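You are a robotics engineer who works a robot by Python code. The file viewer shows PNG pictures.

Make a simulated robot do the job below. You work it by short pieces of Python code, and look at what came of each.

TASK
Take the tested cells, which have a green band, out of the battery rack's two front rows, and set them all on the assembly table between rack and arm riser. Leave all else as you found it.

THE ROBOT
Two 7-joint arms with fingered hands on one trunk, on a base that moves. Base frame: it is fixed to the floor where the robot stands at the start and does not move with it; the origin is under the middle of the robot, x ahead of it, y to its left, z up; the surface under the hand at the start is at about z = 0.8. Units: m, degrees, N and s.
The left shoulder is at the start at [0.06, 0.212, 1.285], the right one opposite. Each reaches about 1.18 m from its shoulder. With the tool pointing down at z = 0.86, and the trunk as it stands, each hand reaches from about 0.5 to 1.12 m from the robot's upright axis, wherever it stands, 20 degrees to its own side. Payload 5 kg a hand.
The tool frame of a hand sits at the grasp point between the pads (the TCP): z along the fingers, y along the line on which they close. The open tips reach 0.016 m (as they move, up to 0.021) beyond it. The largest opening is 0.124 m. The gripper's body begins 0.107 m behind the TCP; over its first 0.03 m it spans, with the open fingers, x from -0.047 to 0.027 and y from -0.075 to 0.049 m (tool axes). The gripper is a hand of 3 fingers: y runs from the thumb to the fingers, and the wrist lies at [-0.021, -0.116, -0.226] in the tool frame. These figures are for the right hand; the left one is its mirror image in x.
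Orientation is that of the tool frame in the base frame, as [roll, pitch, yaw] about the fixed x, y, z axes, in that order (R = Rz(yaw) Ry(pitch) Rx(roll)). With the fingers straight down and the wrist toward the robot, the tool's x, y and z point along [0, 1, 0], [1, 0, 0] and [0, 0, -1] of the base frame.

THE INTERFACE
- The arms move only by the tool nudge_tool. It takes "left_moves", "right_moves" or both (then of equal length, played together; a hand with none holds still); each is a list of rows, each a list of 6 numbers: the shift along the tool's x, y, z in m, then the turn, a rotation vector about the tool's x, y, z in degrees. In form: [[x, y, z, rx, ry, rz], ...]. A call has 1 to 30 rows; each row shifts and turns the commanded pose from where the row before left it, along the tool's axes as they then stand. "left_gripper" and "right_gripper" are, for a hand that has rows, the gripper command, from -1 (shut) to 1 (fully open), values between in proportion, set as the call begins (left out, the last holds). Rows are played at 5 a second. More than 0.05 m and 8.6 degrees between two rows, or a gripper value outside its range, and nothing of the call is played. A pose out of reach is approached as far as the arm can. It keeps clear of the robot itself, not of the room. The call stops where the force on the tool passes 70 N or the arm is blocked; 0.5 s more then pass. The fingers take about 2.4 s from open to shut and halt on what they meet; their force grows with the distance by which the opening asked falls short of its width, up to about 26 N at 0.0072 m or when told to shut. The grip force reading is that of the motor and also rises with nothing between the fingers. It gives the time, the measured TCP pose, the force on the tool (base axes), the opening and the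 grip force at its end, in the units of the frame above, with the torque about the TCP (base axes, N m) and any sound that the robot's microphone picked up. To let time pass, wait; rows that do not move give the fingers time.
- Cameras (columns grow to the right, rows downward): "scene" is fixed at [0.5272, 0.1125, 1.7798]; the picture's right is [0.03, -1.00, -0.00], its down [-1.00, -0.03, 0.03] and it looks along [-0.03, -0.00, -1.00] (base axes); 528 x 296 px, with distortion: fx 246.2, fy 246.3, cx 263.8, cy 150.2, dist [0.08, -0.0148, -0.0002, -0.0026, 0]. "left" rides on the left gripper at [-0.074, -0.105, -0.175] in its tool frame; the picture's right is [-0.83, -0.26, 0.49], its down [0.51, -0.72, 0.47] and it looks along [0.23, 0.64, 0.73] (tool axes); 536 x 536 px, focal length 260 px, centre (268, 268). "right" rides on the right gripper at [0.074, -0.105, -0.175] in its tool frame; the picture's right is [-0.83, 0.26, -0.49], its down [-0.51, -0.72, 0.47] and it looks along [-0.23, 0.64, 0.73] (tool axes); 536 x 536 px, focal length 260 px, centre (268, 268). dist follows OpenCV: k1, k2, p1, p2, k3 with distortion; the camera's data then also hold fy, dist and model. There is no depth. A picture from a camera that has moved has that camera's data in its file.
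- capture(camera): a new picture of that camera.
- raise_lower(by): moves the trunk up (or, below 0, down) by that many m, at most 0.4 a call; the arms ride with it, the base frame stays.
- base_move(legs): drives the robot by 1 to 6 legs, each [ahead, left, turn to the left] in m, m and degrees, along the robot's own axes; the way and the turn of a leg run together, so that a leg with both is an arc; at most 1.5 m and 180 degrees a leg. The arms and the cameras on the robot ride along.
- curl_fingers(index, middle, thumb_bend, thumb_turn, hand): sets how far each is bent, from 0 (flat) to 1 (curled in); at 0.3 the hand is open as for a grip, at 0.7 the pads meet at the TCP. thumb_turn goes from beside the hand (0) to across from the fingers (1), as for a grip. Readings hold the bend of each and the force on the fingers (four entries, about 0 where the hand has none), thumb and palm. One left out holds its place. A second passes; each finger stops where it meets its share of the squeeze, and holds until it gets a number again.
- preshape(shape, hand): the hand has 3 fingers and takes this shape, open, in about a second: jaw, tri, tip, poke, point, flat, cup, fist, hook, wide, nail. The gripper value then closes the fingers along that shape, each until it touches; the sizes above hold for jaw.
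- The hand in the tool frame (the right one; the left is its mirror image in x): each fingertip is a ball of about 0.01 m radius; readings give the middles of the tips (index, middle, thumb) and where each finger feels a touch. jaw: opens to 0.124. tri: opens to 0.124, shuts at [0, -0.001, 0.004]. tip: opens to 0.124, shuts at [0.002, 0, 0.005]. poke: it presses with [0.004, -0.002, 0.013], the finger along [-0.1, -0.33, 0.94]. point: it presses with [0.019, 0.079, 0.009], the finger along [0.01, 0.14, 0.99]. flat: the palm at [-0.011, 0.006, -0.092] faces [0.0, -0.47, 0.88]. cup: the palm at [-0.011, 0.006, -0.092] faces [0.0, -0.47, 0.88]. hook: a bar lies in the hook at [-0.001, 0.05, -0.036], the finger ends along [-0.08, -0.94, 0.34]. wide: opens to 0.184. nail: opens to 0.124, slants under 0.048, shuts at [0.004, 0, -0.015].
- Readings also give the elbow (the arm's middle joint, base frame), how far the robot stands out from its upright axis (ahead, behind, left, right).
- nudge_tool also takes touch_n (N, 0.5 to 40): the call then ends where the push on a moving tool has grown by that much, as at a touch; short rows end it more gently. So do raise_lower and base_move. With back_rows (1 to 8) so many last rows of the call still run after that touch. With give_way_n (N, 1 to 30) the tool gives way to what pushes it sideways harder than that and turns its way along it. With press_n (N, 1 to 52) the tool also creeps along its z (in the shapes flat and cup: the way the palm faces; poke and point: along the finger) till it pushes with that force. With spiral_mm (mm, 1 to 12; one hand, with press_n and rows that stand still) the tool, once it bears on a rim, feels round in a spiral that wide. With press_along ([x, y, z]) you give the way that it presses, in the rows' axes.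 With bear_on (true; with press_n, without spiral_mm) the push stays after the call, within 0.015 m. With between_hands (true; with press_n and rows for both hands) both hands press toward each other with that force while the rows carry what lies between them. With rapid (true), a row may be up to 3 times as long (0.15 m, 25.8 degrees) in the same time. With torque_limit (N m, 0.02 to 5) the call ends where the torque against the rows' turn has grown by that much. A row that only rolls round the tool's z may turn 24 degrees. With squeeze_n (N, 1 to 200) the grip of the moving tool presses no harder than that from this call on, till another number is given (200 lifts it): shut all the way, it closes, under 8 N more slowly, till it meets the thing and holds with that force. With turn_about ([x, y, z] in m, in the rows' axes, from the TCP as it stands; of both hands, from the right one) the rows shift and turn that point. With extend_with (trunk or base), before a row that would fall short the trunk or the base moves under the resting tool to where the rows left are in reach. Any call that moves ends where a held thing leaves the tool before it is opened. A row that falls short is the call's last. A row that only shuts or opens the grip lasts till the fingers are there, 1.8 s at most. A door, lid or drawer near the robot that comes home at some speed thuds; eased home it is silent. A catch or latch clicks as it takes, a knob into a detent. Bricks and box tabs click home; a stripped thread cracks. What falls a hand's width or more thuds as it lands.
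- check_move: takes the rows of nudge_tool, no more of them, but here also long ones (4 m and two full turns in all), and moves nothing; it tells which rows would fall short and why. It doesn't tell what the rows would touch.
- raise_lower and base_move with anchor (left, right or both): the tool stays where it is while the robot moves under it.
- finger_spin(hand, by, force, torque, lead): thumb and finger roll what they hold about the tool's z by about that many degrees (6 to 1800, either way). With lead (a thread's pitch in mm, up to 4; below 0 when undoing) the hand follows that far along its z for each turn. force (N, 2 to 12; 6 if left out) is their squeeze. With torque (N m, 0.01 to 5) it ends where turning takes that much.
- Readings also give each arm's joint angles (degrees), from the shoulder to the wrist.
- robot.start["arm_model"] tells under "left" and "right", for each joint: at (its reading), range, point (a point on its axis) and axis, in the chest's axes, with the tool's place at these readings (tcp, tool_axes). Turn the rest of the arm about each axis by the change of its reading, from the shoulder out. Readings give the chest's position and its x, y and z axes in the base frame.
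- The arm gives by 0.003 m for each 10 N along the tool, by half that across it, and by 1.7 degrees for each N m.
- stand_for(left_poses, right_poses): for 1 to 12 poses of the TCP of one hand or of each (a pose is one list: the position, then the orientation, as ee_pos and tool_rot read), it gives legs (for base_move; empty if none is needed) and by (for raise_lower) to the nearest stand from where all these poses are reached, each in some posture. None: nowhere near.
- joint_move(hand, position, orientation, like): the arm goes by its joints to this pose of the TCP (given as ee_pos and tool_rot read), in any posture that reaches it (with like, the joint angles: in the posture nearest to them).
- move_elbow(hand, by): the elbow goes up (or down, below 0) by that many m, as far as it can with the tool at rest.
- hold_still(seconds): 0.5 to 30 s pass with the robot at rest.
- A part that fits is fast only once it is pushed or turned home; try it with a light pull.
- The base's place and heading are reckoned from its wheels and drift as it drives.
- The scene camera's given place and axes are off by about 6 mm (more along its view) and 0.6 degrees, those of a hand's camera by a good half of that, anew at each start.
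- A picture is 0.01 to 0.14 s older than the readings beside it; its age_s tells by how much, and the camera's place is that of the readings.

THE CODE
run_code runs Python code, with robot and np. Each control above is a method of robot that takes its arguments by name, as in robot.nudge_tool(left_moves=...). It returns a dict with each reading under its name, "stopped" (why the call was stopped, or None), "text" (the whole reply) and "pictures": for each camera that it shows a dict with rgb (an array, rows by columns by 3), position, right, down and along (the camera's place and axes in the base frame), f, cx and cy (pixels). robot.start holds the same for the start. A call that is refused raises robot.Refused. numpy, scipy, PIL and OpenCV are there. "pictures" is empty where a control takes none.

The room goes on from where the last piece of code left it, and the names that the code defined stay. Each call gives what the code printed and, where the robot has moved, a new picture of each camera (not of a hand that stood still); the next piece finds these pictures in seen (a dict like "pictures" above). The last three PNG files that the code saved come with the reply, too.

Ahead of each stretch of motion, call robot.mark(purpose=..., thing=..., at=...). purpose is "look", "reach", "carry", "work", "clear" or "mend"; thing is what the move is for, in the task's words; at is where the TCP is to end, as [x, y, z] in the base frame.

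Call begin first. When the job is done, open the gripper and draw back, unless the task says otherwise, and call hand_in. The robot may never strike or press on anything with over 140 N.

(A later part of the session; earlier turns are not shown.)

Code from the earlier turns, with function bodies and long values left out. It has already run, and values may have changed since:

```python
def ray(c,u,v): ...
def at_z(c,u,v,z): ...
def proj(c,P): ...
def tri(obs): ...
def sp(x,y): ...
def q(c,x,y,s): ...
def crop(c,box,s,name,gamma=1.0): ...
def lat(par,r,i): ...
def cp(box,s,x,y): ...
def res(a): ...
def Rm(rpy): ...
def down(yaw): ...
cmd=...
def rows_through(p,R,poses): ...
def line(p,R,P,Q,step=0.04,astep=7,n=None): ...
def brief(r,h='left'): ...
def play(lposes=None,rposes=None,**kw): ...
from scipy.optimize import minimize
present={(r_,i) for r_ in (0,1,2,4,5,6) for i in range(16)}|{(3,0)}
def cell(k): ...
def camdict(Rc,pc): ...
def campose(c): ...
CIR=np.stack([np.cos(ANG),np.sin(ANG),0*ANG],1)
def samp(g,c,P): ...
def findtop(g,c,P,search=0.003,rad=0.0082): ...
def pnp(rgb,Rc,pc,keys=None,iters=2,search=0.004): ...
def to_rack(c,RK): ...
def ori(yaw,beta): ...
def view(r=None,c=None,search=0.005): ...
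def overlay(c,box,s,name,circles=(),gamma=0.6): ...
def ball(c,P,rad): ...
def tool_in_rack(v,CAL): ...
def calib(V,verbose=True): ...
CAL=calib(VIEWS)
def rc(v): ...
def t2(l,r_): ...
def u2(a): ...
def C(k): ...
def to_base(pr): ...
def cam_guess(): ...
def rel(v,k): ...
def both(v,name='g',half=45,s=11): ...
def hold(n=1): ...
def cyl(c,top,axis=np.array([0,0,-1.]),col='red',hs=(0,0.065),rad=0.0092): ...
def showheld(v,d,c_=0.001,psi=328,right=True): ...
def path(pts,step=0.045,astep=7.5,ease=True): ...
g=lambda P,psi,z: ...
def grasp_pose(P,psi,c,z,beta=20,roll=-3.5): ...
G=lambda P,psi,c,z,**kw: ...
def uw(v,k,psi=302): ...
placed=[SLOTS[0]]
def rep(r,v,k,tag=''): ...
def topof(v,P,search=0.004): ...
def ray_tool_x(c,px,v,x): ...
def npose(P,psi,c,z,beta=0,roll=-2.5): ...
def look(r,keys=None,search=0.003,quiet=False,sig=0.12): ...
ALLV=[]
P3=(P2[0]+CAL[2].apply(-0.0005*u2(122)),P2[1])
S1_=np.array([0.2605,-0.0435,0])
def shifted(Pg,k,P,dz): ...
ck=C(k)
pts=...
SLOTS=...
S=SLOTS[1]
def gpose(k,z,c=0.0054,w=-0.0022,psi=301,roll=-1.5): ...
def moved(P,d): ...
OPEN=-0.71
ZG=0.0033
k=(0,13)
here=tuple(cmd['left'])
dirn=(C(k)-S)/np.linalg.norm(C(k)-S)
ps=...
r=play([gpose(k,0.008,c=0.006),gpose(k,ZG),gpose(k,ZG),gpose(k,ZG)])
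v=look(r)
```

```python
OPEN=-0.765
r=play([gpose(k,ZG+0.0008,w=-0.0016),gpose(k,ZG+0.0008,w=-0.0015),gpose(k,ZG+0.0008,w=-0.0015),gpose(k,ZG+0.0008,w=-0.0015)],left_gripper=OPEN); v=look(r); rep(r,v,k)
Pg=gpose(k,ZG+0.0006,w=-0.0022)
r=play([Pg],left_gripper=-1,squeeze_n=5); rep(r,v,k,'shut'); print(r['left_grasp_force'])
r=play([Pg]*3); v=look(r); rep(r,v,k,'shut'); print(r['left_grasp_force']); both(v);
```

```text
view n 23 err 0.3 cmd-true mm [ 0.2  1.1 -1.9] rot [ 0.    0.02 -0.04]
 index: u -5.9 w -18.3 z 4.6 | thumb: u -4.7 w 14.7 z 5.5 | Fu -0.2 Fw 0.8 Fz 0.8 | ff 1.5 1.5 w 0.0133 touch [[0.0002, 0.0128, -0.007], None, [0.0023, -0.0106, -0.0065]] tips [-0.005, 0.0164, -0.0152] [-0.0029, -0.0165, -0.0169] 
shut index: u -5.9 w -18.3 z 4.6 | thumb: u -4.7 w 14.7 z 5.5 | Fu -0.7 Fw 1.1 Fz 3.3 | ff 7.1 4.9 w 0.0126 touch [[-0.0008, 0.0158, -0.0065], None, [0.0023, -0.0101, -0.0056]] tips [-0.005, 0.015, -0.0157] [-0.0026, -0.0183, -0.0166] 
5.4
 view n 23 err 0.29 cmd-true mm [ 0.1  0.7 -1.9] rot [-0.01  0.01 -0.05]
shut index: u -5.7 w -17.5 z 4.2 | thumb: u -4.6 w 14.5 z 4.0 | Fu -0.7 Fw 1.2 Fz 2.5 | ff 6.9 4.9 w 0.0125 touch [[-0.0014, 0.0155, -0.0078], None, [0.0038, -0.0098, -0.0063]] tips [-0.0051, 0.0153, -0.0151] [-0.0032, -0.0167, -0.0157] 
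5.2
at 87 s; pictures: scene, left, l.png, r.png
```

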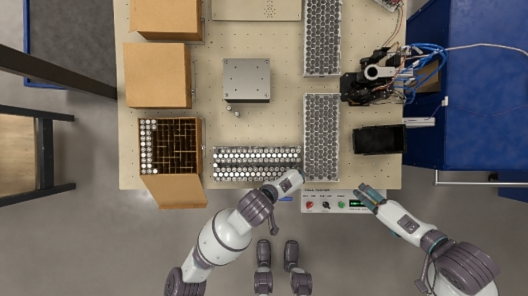

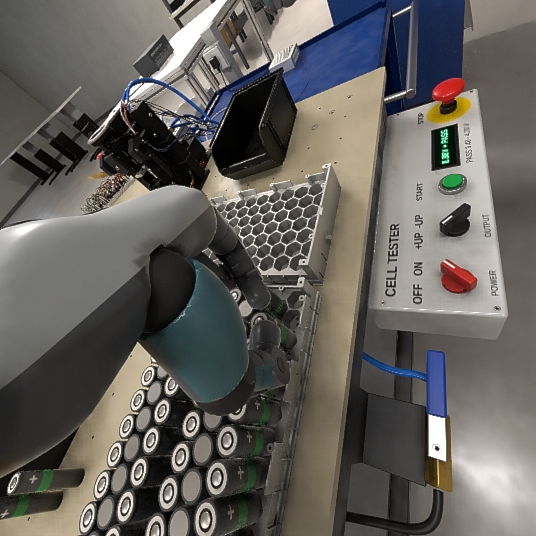

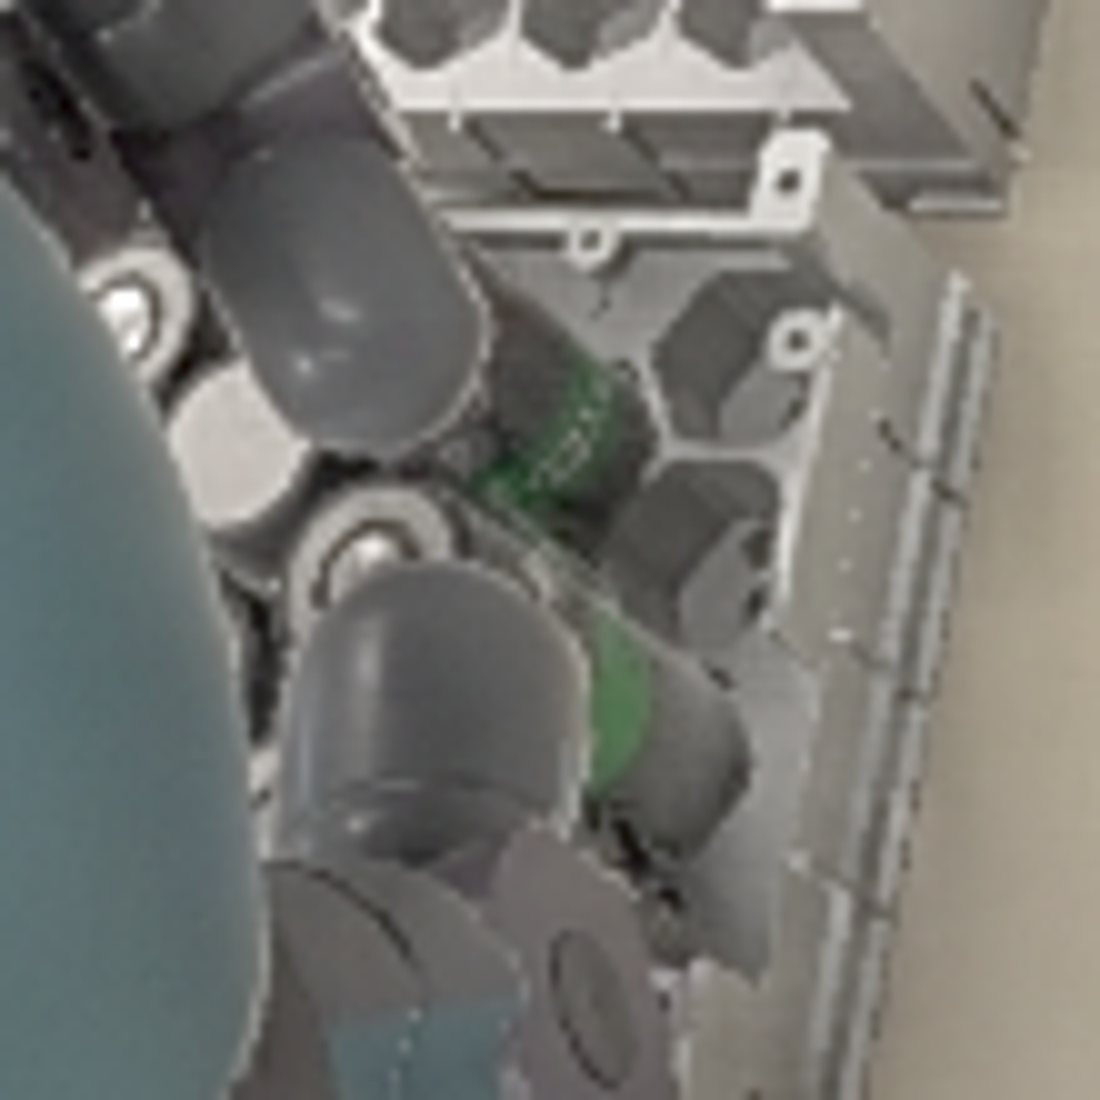

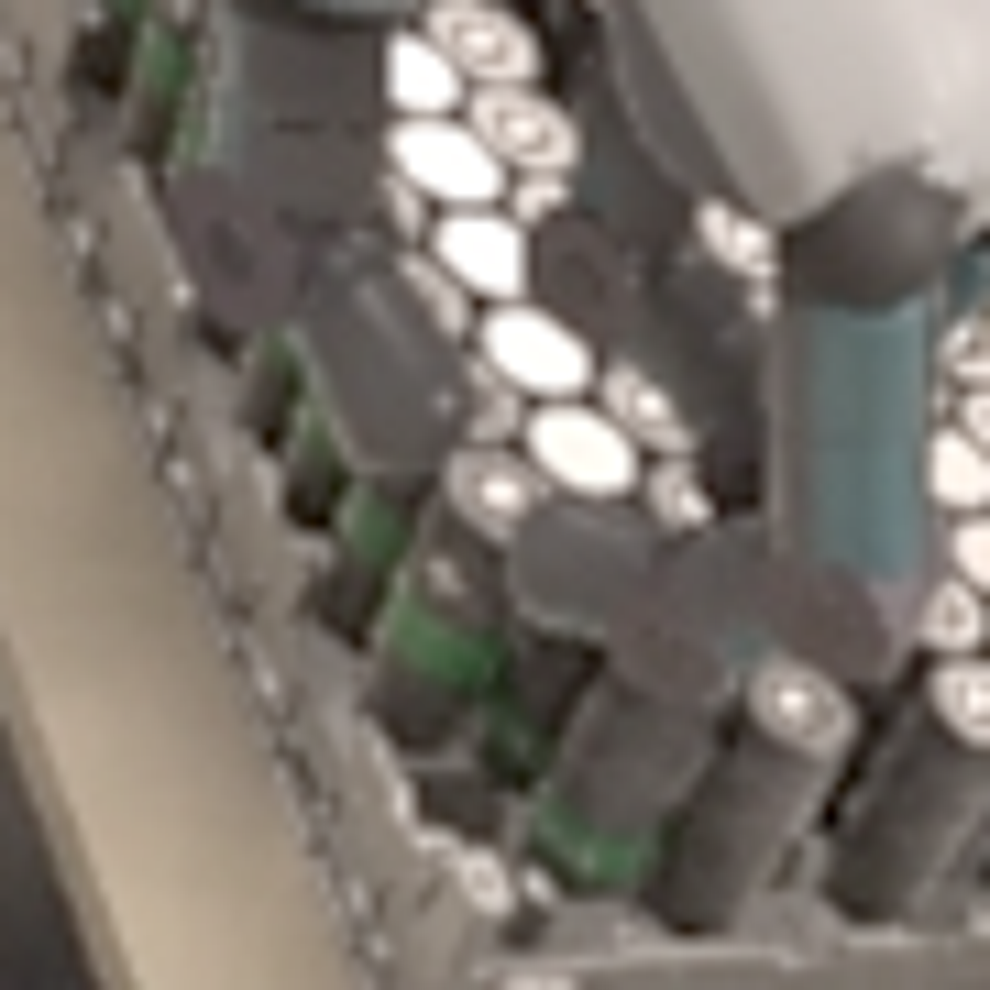

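```python
Pg2=gpose(k,ZG+0.0023,w=-0.0018)
r=play([Pg2]*4); v=look(r); rep(r,v,k,'up'); print(r['left_grasp_force']); both(v);
```

```text
view n 23 err 0.3 cmd-true mm [-0.1  0.9 -1. ] rot [ 0.01  0.02 -0.01]
up index: u -5.7 w -17.5 z 5.1 | thumb: u -4.6 w 14.6 z 4.9 | Fu -0.3 Fw 0.7 Fz -0.5 | ff 3.8 4.1 w 0.0118 touch [[0.0007, 0.0086, -0.0065], None, [0.0025, -0.0102, -0.0059]] tips [-0.0051, 0.0153, -0.0151] [-0.0032, -0.0167, -0.0157] 
5.0
at 88 s; pictures: scene, l.png, r.png
```

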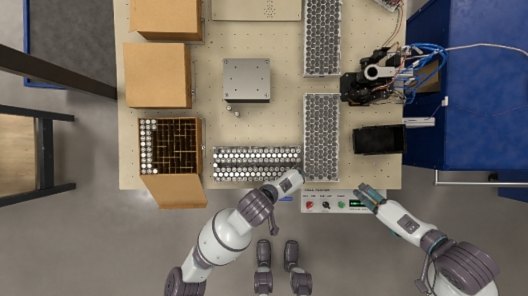

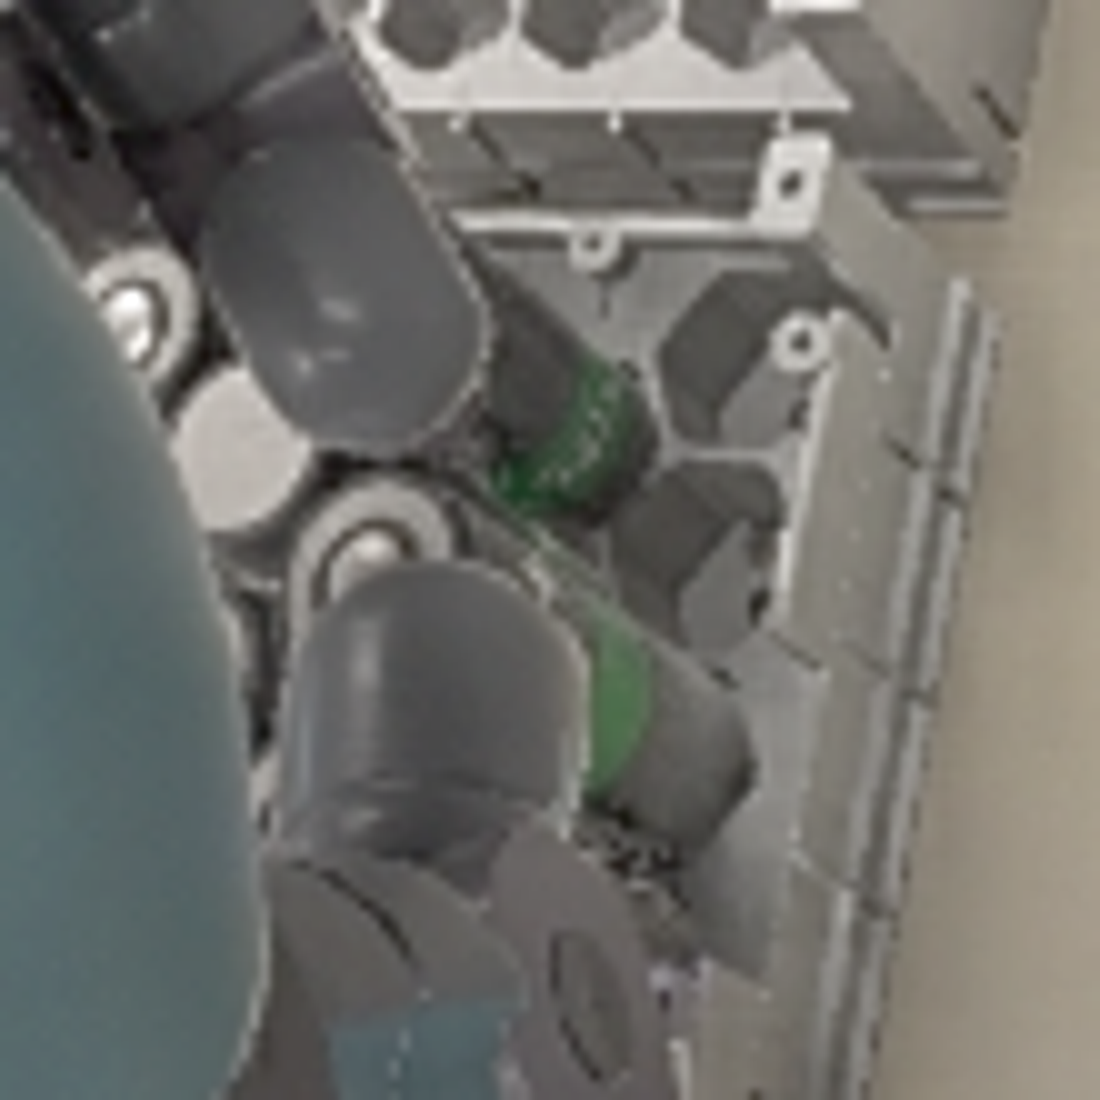

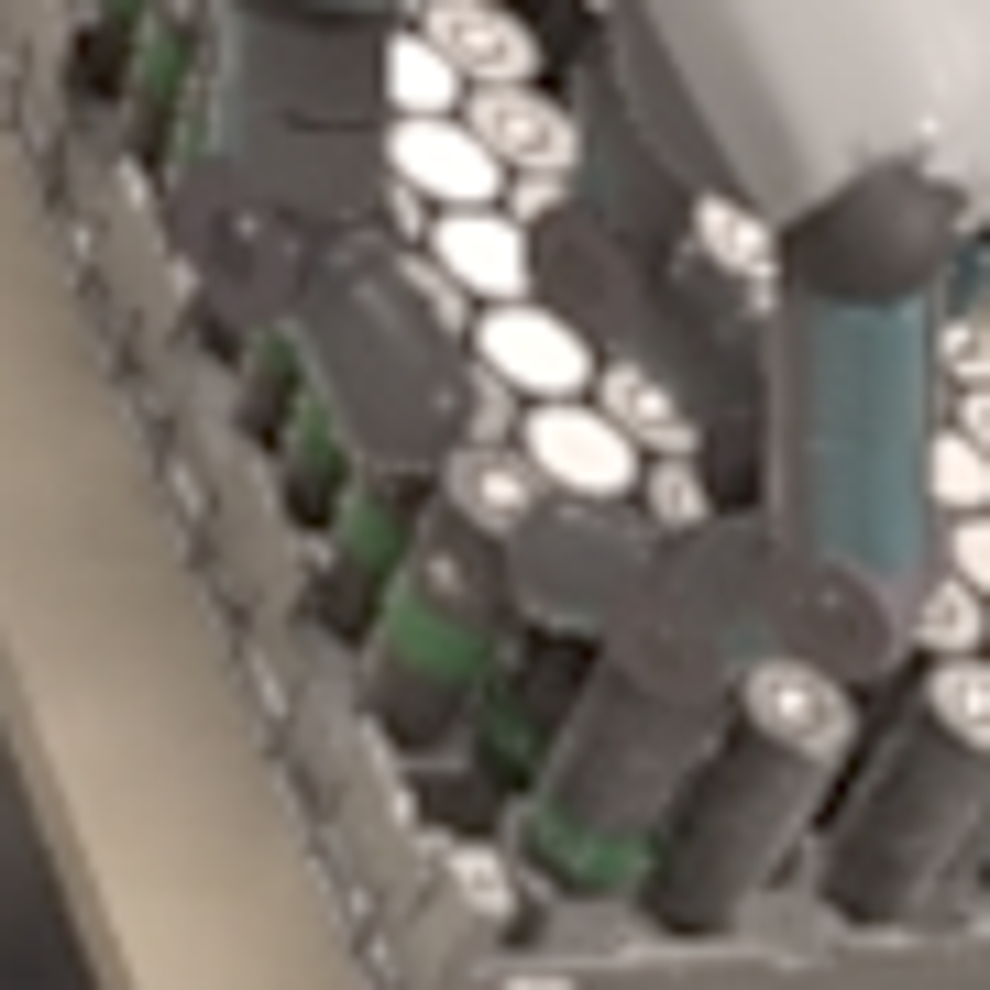

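```python
def Fr(r): return CAL[2].inv().apply(r['left_mean force'])
def nulled(P,F,gain=0.0013,dead=0.15):
    f=np.array([F[0],F[1],0]); n=np.linalg.norm(f)
    return moved(P,f*gain if n>dead else [0,0,0])
Pc=nulled(Pg2,Fr(r)); Z0=Pg[0][2]
r=play([Pc]*4); v=look(r,quiet=True); rep(r,v,k,'null')
Pc=nulled(Pc,Fr(r))
if np.linalg.norm(Fr(r)[:2])<0.5:
    Pc=moved(Pc,[0,0,0.003])
    r=play([moved(Pc,[0,0,-0.002])]+[Pc]*4); v=look(r,quiet=True); rep(r,v,k,'up')
both(v);
```

```text
null index: u -6.1 w -16.3 z 5.3 | thumb: u -5.1 w 15.8 z 5.1 | Fu 0.2 Fw -0.4 Fz -0.2 | ff 4.1 3.7 w 0.0117 touch [[0.0006, 0.0092, -0.007], None, [0.0029, -0.009, -0.0056]] tips [-0.0051, 0.0153, -0.0151] [-0.0032, -0.0167, -0.0157] 
up index: u -5.8 w -16.4 z 8.4 | thumb: u -4.7 w 15.6 z 8.1 | Fu -0.3 Fw 0.1 Fz -0.3 | ff 3.9 3.8 w 0.0117 touch [[0.0012, 0.009, -0.0067], None, [0.0026, -0.0091, -0.0057]] tips [-0.0051, 0.0153, -0.0151] [-0.0032, -0.0167, -0.0157]
at 90 s; pictures: scene, left, l.png, r.png
```

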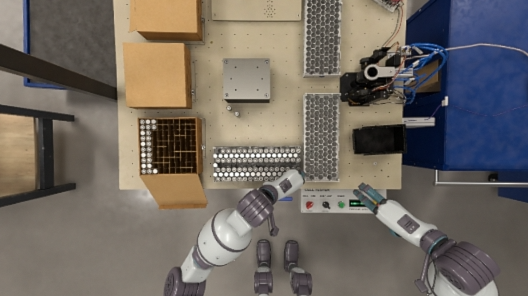

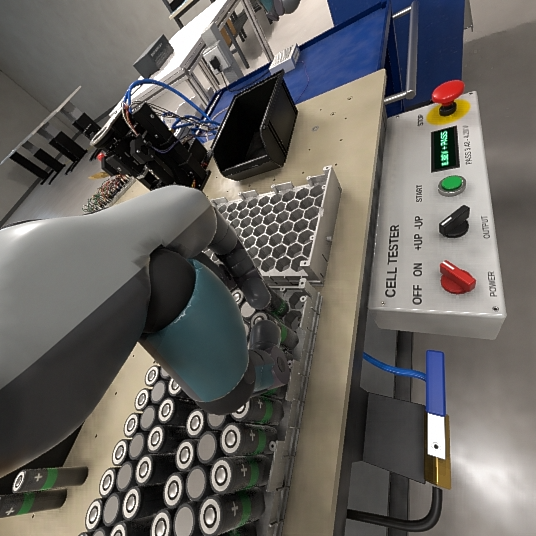

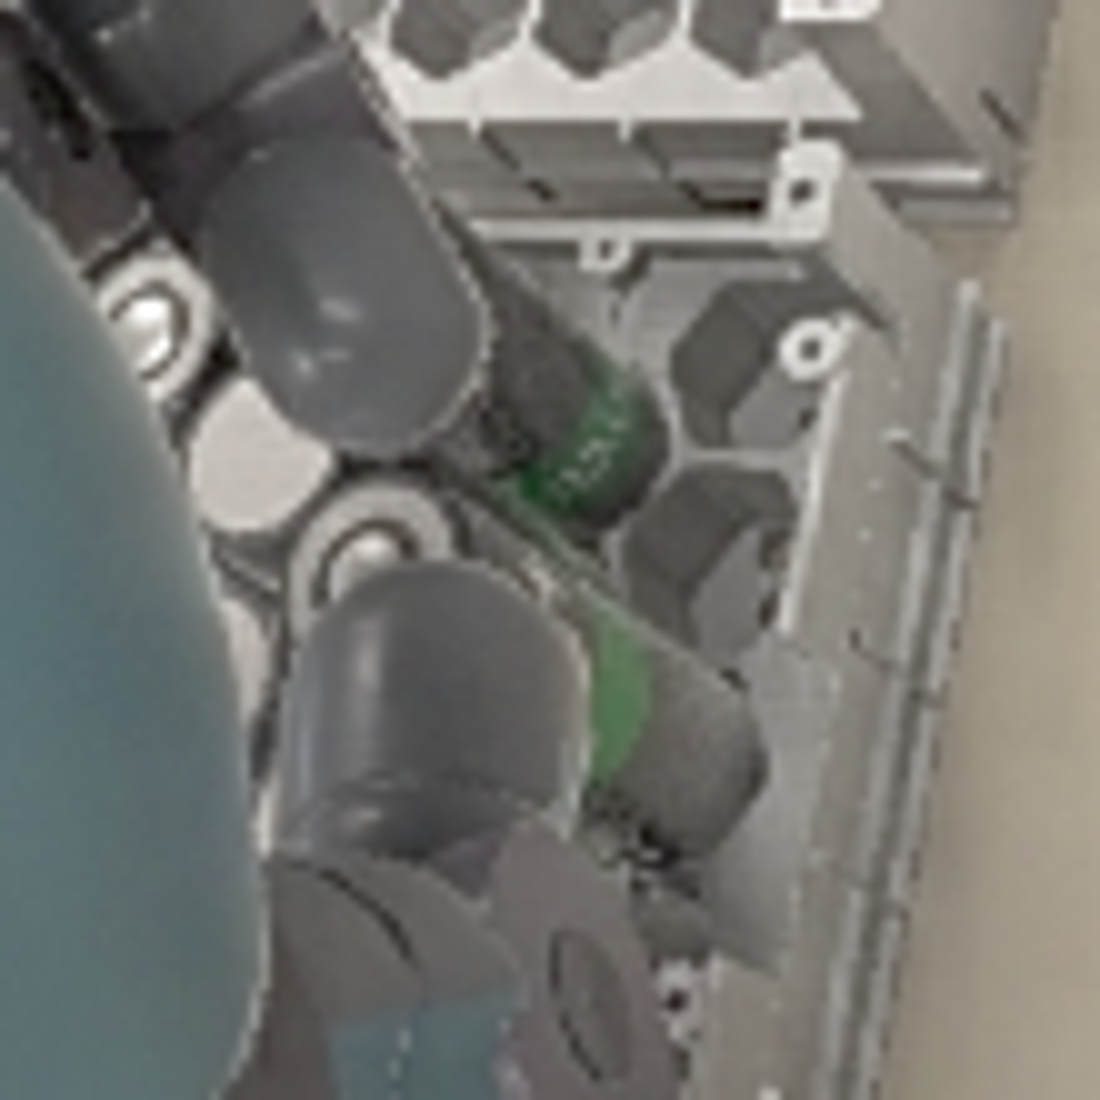

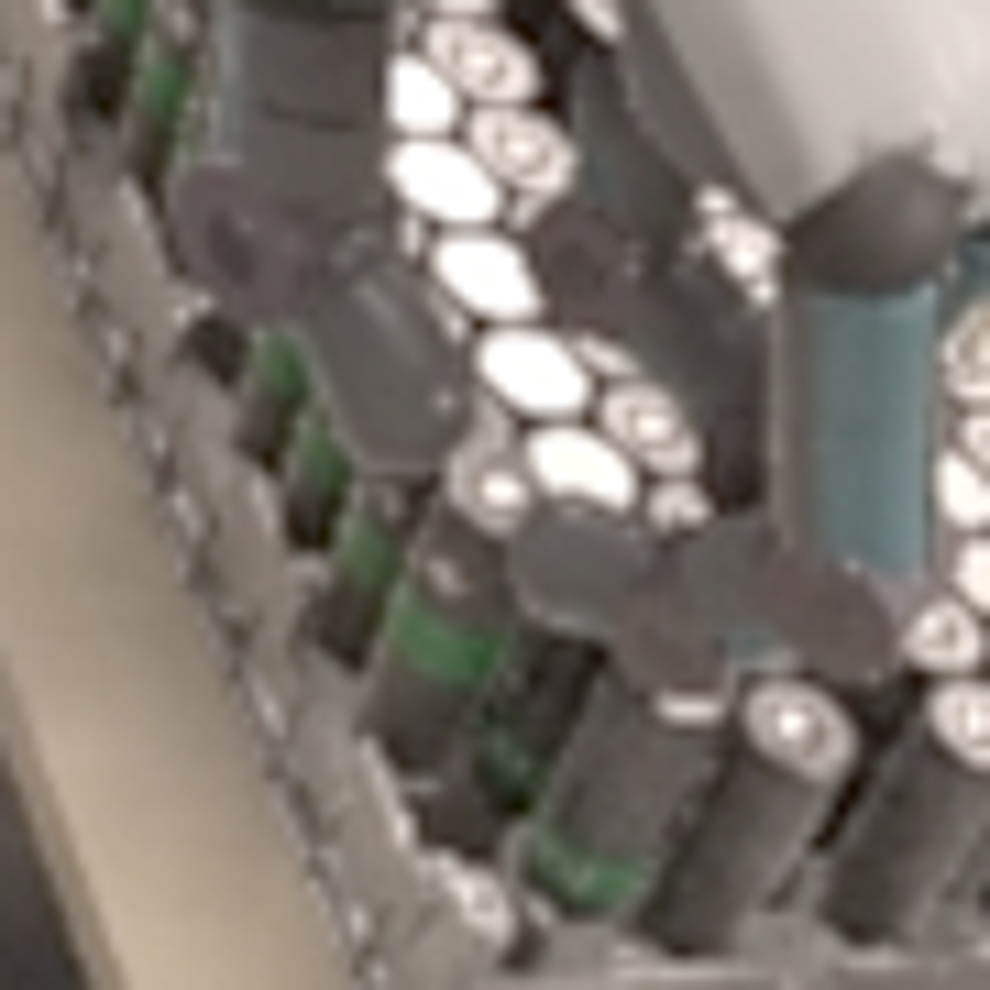

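```python
def camtool():
    Rmt,pmt=CAL[0],CAL[1]; return camdict(Rmt,pmt)
CT=camtool()
A2=np.linspace(np.radians(-25),np.radians(150),30)  # visible part of the rim, tool frame (far side and back)
def heldtop(rgb,y=0.0,rad=0.0077):
    g_=rgb.astype(float).mean(2)
    cir=np.stack([np.cos(A2),np.sin(A2),0*A2],1)
    def sc(a):
        Q=np.array([a[0],y,a[1]]); e=samp(g_,CT,Q+cir*(rad-0.0008))-samp(g_,CT,Q+cir*(rad+0.0008)); return np.sqrt(np.clip(e,0,None)+5).mean()
    best=max(((x,z) for x in np.arange(-0.002,0.0055,0.0005) for z in np.arange(-0.0135,-0.004,0.0005)),key=sc)
    s=minimize(lambda a:-sc(a/1000),np.array(best)*1000,method='Nelder-Mead',options=dict(xatol=0.02,fatol=1e-3,initial_simplex=np.array(best)*1000+np.array([[0,0],[.3,0],[0,.3]])))
    return s.x.round(2),round(-s.fun,1)
for vv in ALLV:
    if vv['r'].get('left_touch') and vv['r']['left_touch'][2] and vv['r']['left_touch'][0]:
        t=vv['r']['left_touch']; print(vv['r']['time'],heldtop(vv['c']['rgb']),'touch mid y',round((t[0][1]+t[2][1])*500,1),'z',t[0][2],t[2][2])
def showtop(v,name='l.png',y=0.0):
    (x,z),q_=heldtop(v['c']['rgb'],y); Q=np.array([x/1000,y,z/1000])
    overlay(v['c'],(225,280,315,370),12,name,[(proj(CT,Q+CIR*0.0077),'red')])
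showtop(v); showtop(ALLV[5],'r.png')
```

```text
68.0 (array([ 2.28, -8.7 ]), np.float64(8.3)) touch mid y -0.3 z -0.0057 -0.0055
68.9 (array([ 2.18, -8.63]), np.float64(8.0)) touch mid y -0.3 z -0.0067 -0.006
70.0 (array([ 2.27, -8.41]), np.float64(8.3)) touch mid y -0.1 z -0.0058 -0.0062
71.7 (array([ 2.66, -7.39]), np.float64(7.3)) touch mid y 0.0 z -0.0062 -0.006
76.2 (array([ 2.18, -8.46]), np.float64(8.7)) touch mid y 0.1 z -0.0052 -0.0059
78.6 (array([ 2.22, -9.57]), np.float64(9.0)) touch mid y -0.2 z -0.0054 -0.0063
85.2 (array([ 2.64, -8.25]), np.float64(8.4)) touch mid y 1.1 z -0.007 -0.0065
86.9 (array([ 3.29, -7.72]), np.float64(8.6)) touch mid y 2.9 z -0.0078 -0.0063
87.8 (array([ 3.1 , -8.09]), np.float64(8.2)) touch mid y -0.8 z -0.0065 -0.0059
88.7 (array([ 3.19, -8.12]), np.float64(8.8)) touch mid y 0.1 z -0.007 -0.0056
89.8 (array([ 3.2 , -7.75]), np.float64(8.4)) touch mid y -0.1 z -0.0067 -0.0057
at 90 s; pictures: l.png, r.png
```

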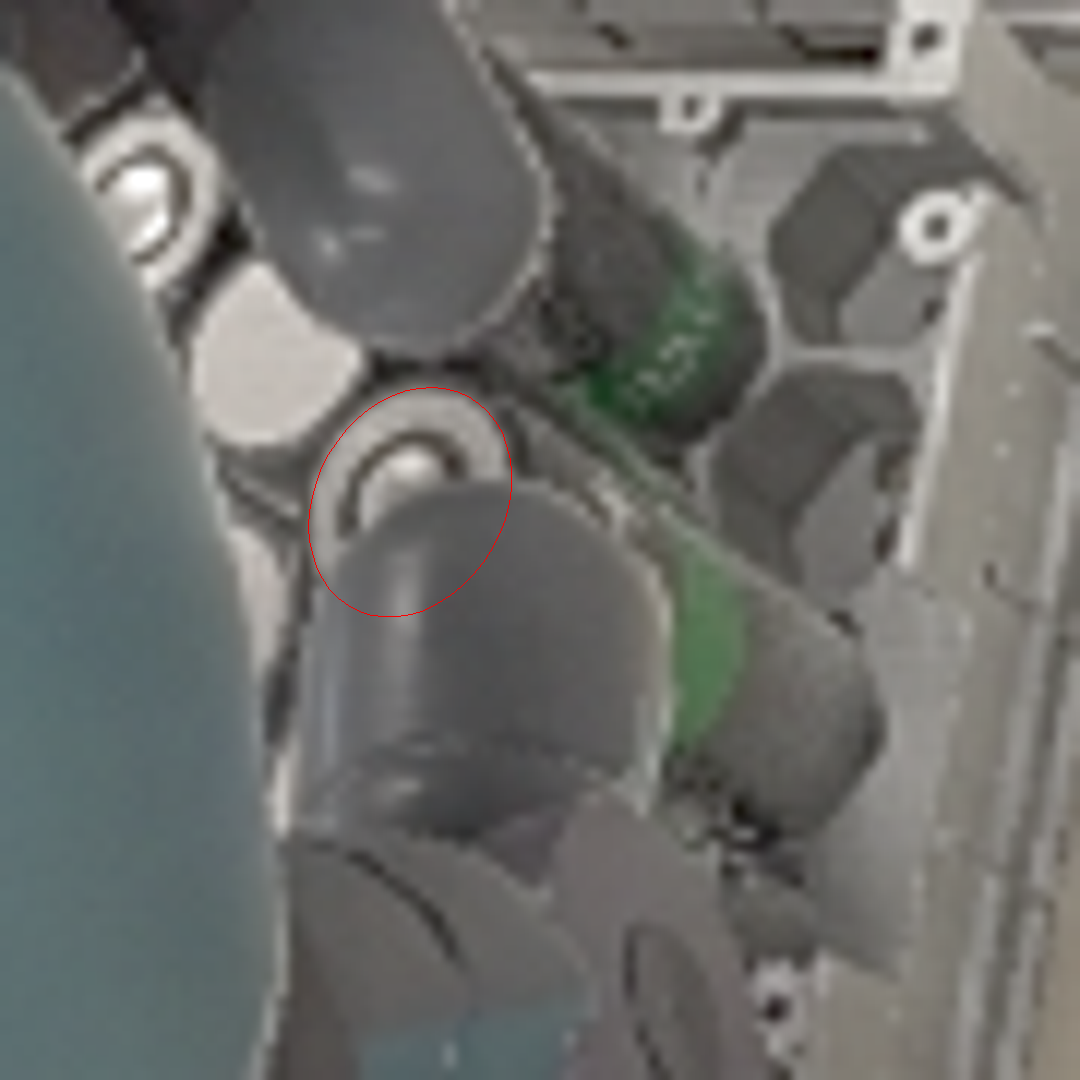

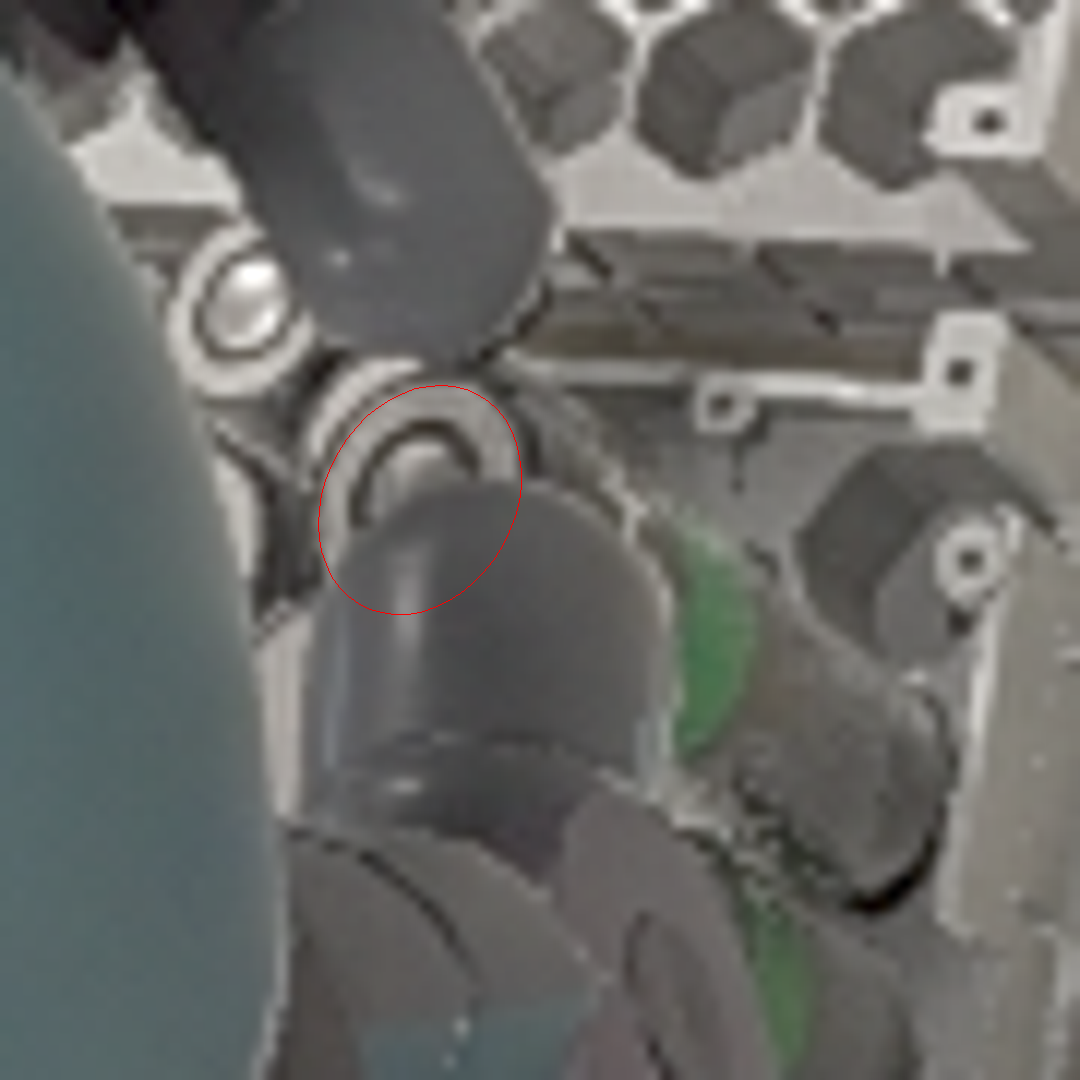

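```python
def carry_path(Pb,k,S,zend=0.001,step=0.028):
    """Pb: pose with the cell seated in its socket (lateral place as nulled)"""
    ck=C(k); dirn=(S-ck)/np.linalg.norm(S-ck); z0=cmd['left'][0][2]-Pb[0][2]
    lead=[shifted(Pb,k,ck,z) for z in (0.007,0.011,0.017) if z>z0+0.0015]
    save=cmd['left']; 
    if lead: cmd['left']=list(lead[-1])
    pts=[shifted(Pb,k,ck-0.0012*u2(30),0.045),shifted(Pb,k,ck,0.074),shifted(Pb,k,ck+0.025*dirn,0.084),shifted(Pb,k,S-0.03*dirn,0.082),shifted(Pb,k,S-0.006*u2(30),0.064),shifted(Pb,k,S-0.002*u2(30),0.03),shifted(Pb,k,S,zend)]
    ps=lead+path(pts,step=step); cmd['left']=save
    return ps
Pb=(np.array([Pc[0][0],Pc[0][1],Z0+0.0008]),Pc[1])
S=SLOTS[2]; present.discard(k)
robot.mark(purpose="carry",thing="tested cell",at=shifted(Pb,k,S,-0.004)[0].round(4).tolist())
ps=carry_path(Pb,k,S); print(len(ps))
r=play(ps+[ps[-1]]*2); v=look(r,search=0.004); rep(r,v,k); print(heldtop(v['c']['rgb'])); both(v);
```

```text
22
 view n 18 err 0.13 cmd-true mm [ 0.4  2.  -1.4] rot [-0.   -0.01 -0.13]
 index: u 282.1 w -9.9 z 5.5 | thumb: u 283.2 w 22.1 z 5.3 | Fu 0.1 Fw -0.1 Fz -0.4 | ff 4.0 4.1 w 0.0118 touch [[0.0009, 0.009, -0.0066], None, [0.0015, -0.0084, -0.0056]] tips [-0.0051, 0.0153, -0.0151] [-0.0032, -0.0167, -0.0157] 
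(array([ 2.99, -8.25]), np.float64(9.7))
at 95 s; pictures: scene, left, l.png, r.png
```

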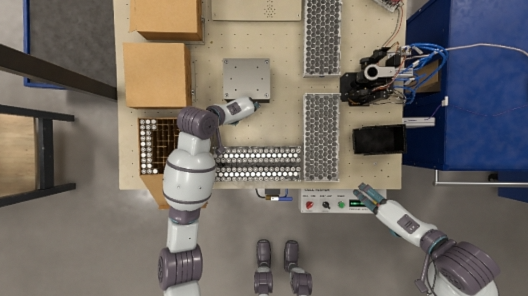

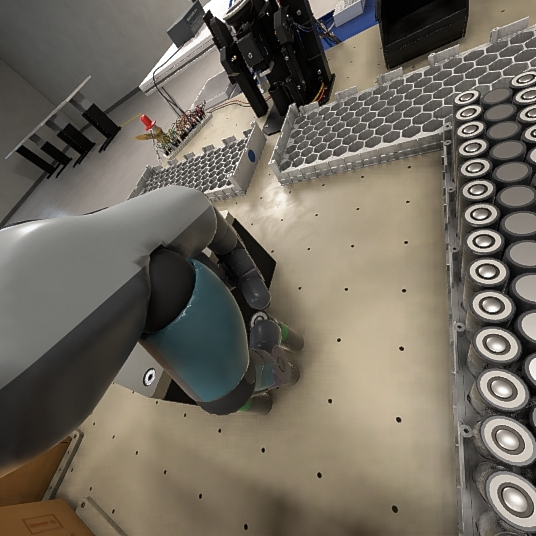

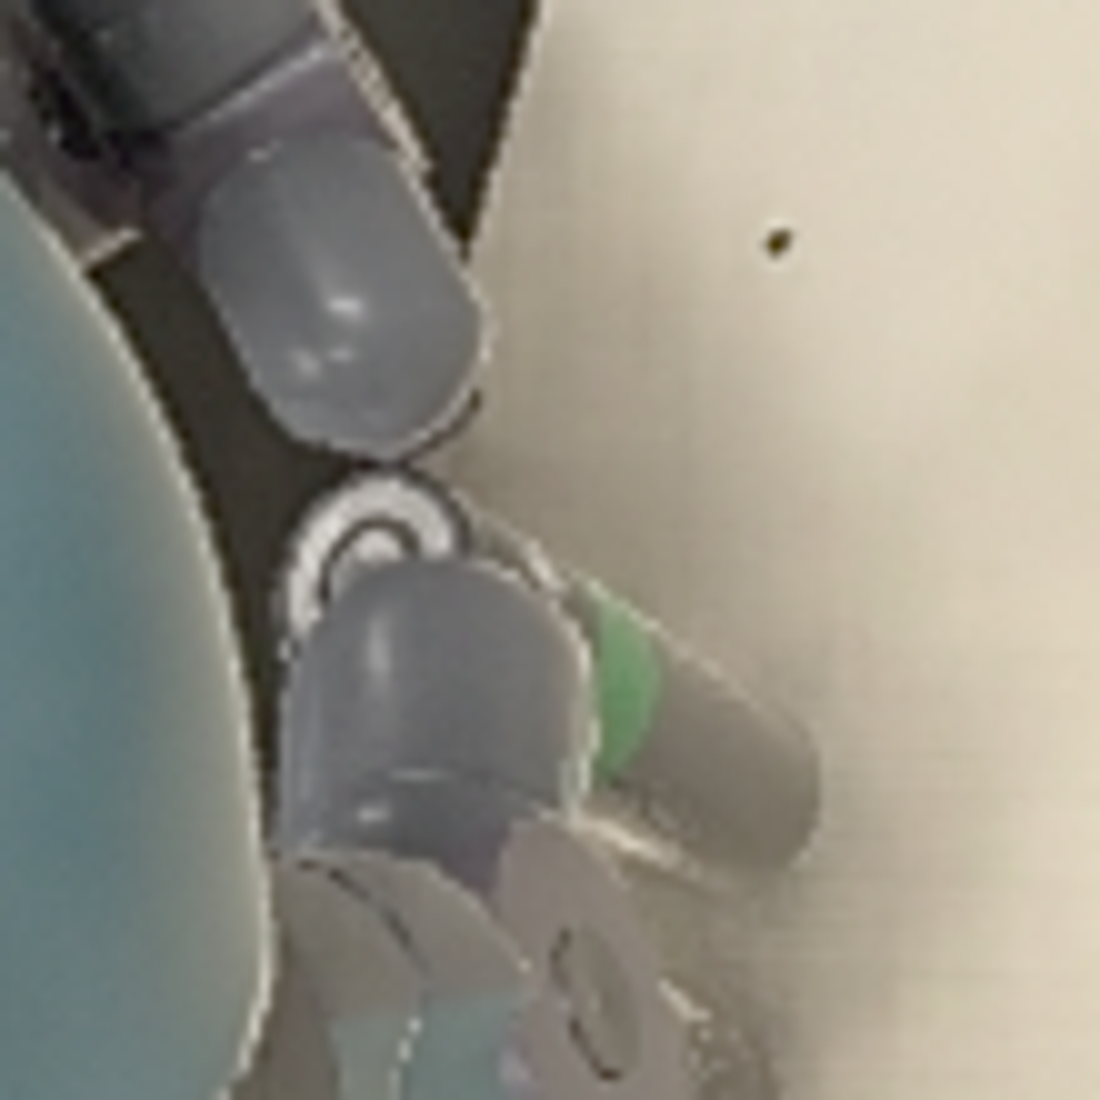

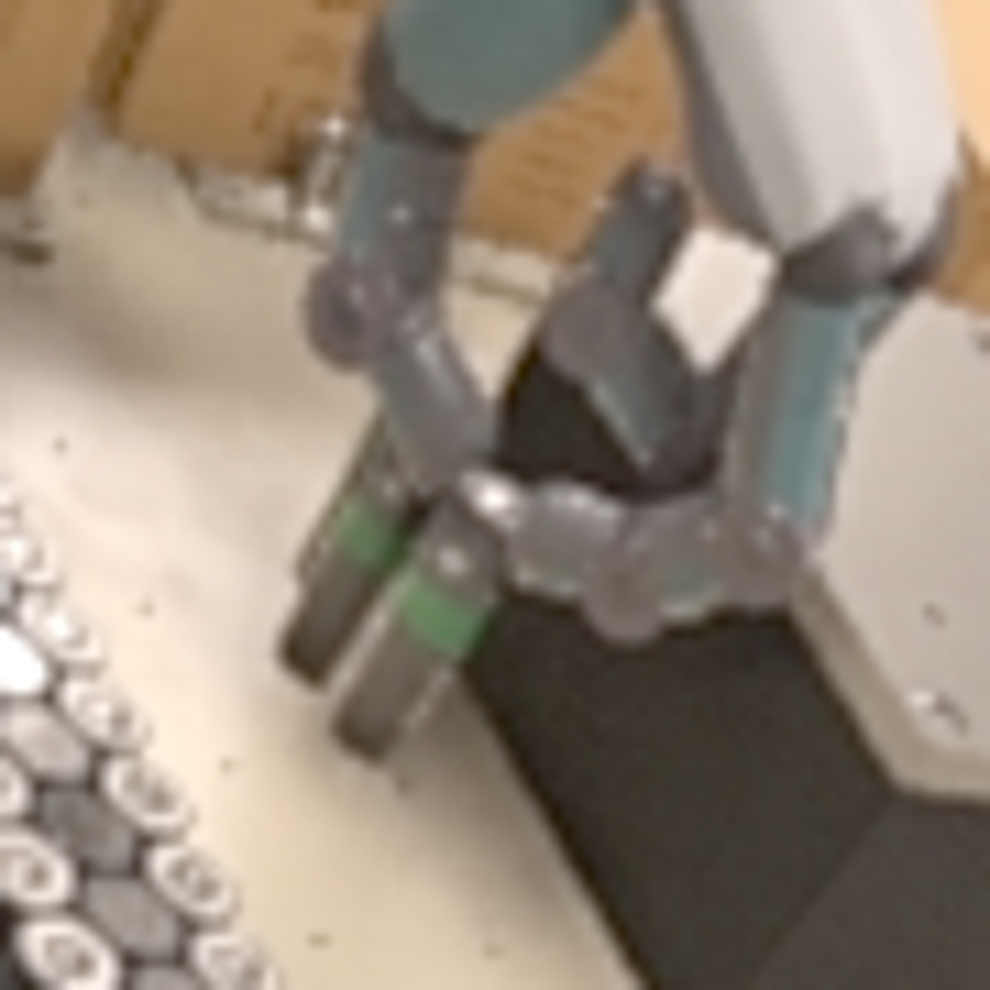

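```python
def setdown(Pb,k,S):
    r=play([shifted(Pb,k,S,z) for z in (-0.001,-0.002,-0.003,-0.004,-0.005,-0.006,-0.007)],touch_n=1.8)
    P_=shifted(Pb,k,S,0); dz=r['left_ee_pos'][2]-P_[0][2]
    if r['stopped']: cmd['left']=[np.array([P_[0][0],P_[0][1],r['left_ee_pos'][2]-0.0005]),P_[1]]
    print('setdown dz mm',round(dz*1e3,1),'z',r['left_ee_pos'][2],(r['stopped'] or 'NO TOUCH')[:22],r['left_ft_force'],r['left_finger forces'])
    return r
def release():
    robot.mark(purpose="clear",thing="tested cell",at=(cmd['left'][0]+[0,0,0.02]).round(4).tolist())
    return play(hold(1),left_gripper=OPEN)
def goto(k,S):
    here=tuple(cmd['left'])
    robot.mark(purpose="reach",thing="tested cell",at=gpose(k,ZG)[0].round(4).tolist())
    dirn=(C(k)-S)/np.linalg.norm(C(k)-S)
    ps=path([moved(here,[-0.001,-0.0005,0.012]),moved(here,0.03*dirn+[0,0,0.028]),moved(gpose(k,0.028),-0.03*dirn),gpose(k,0.0135)],step=0.04)
    return play(ps)
OPEN=-0.725
def gpose(k,z,c=0.0047,w=-0.0012,psi=301,roll=-3.5):
    return npose(C(k)+w*u2(psi+180),psi,c,z,roll=roll)
ZG=0.0036
r=setdown(Pb,k,S); assert r['stopped']
r=release(); placed.append(S)
k=(0,12)
r=goto(k,S); v=look(r); rep(r,v,k); OFF=v['off'].copy()
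r=play([gpose(k,0.008,c=0.0054,w=-0.0005)]+[gpose(k,ZG,w=-0.0005)]*3); v=look(r); rep(r,v,k); both(v);
```

```text
setdown dz mm -4.1 z 0.8549 stopped in row 6 (left [0.9, -0.9, -0.9] [4.3, 0.0, 0.0, 0.0, 4.1, 0.0]
 view n 23 err 0.35 cmd-true mm [-0.5  0.9 -3.3] rot [-0.   -0.05  0.06]
 index: u -4.6 w -20.8 z 14.3 | thumb: u -2.8 w 19.0 z 14.6 | Fu 0.2 Fw 0.2 Fz -0.2 | ff 0.0 0.1 w 0.0172 touch None tips [-0.0051, 0.019, -0.0134] [-0.0022, -0.0207, -0.0161] 
 view n 23 err 0.31 cmd-true mm [-0.6  0.6 -3.6] rot [-0.02 -0.01  0.08]
 index: u -5.0 w -19.8 z 3.4 | thumb: u -3.2 w 20.0 z 3.6 | Fu -0.7 Fw 0.0 Fz 0.8 | ff 0.8 0.4 w 0.0171 touch [[-0.0027, 0.0264, -0.0079], None, [0.0053, -0.0165, -0.0102]] tips [-0.0051, 0.019, -0.0134] [-0.0022, -0.0207, -0.0161]
at 101 s; pictures: scene, left, l.png, r.png
```

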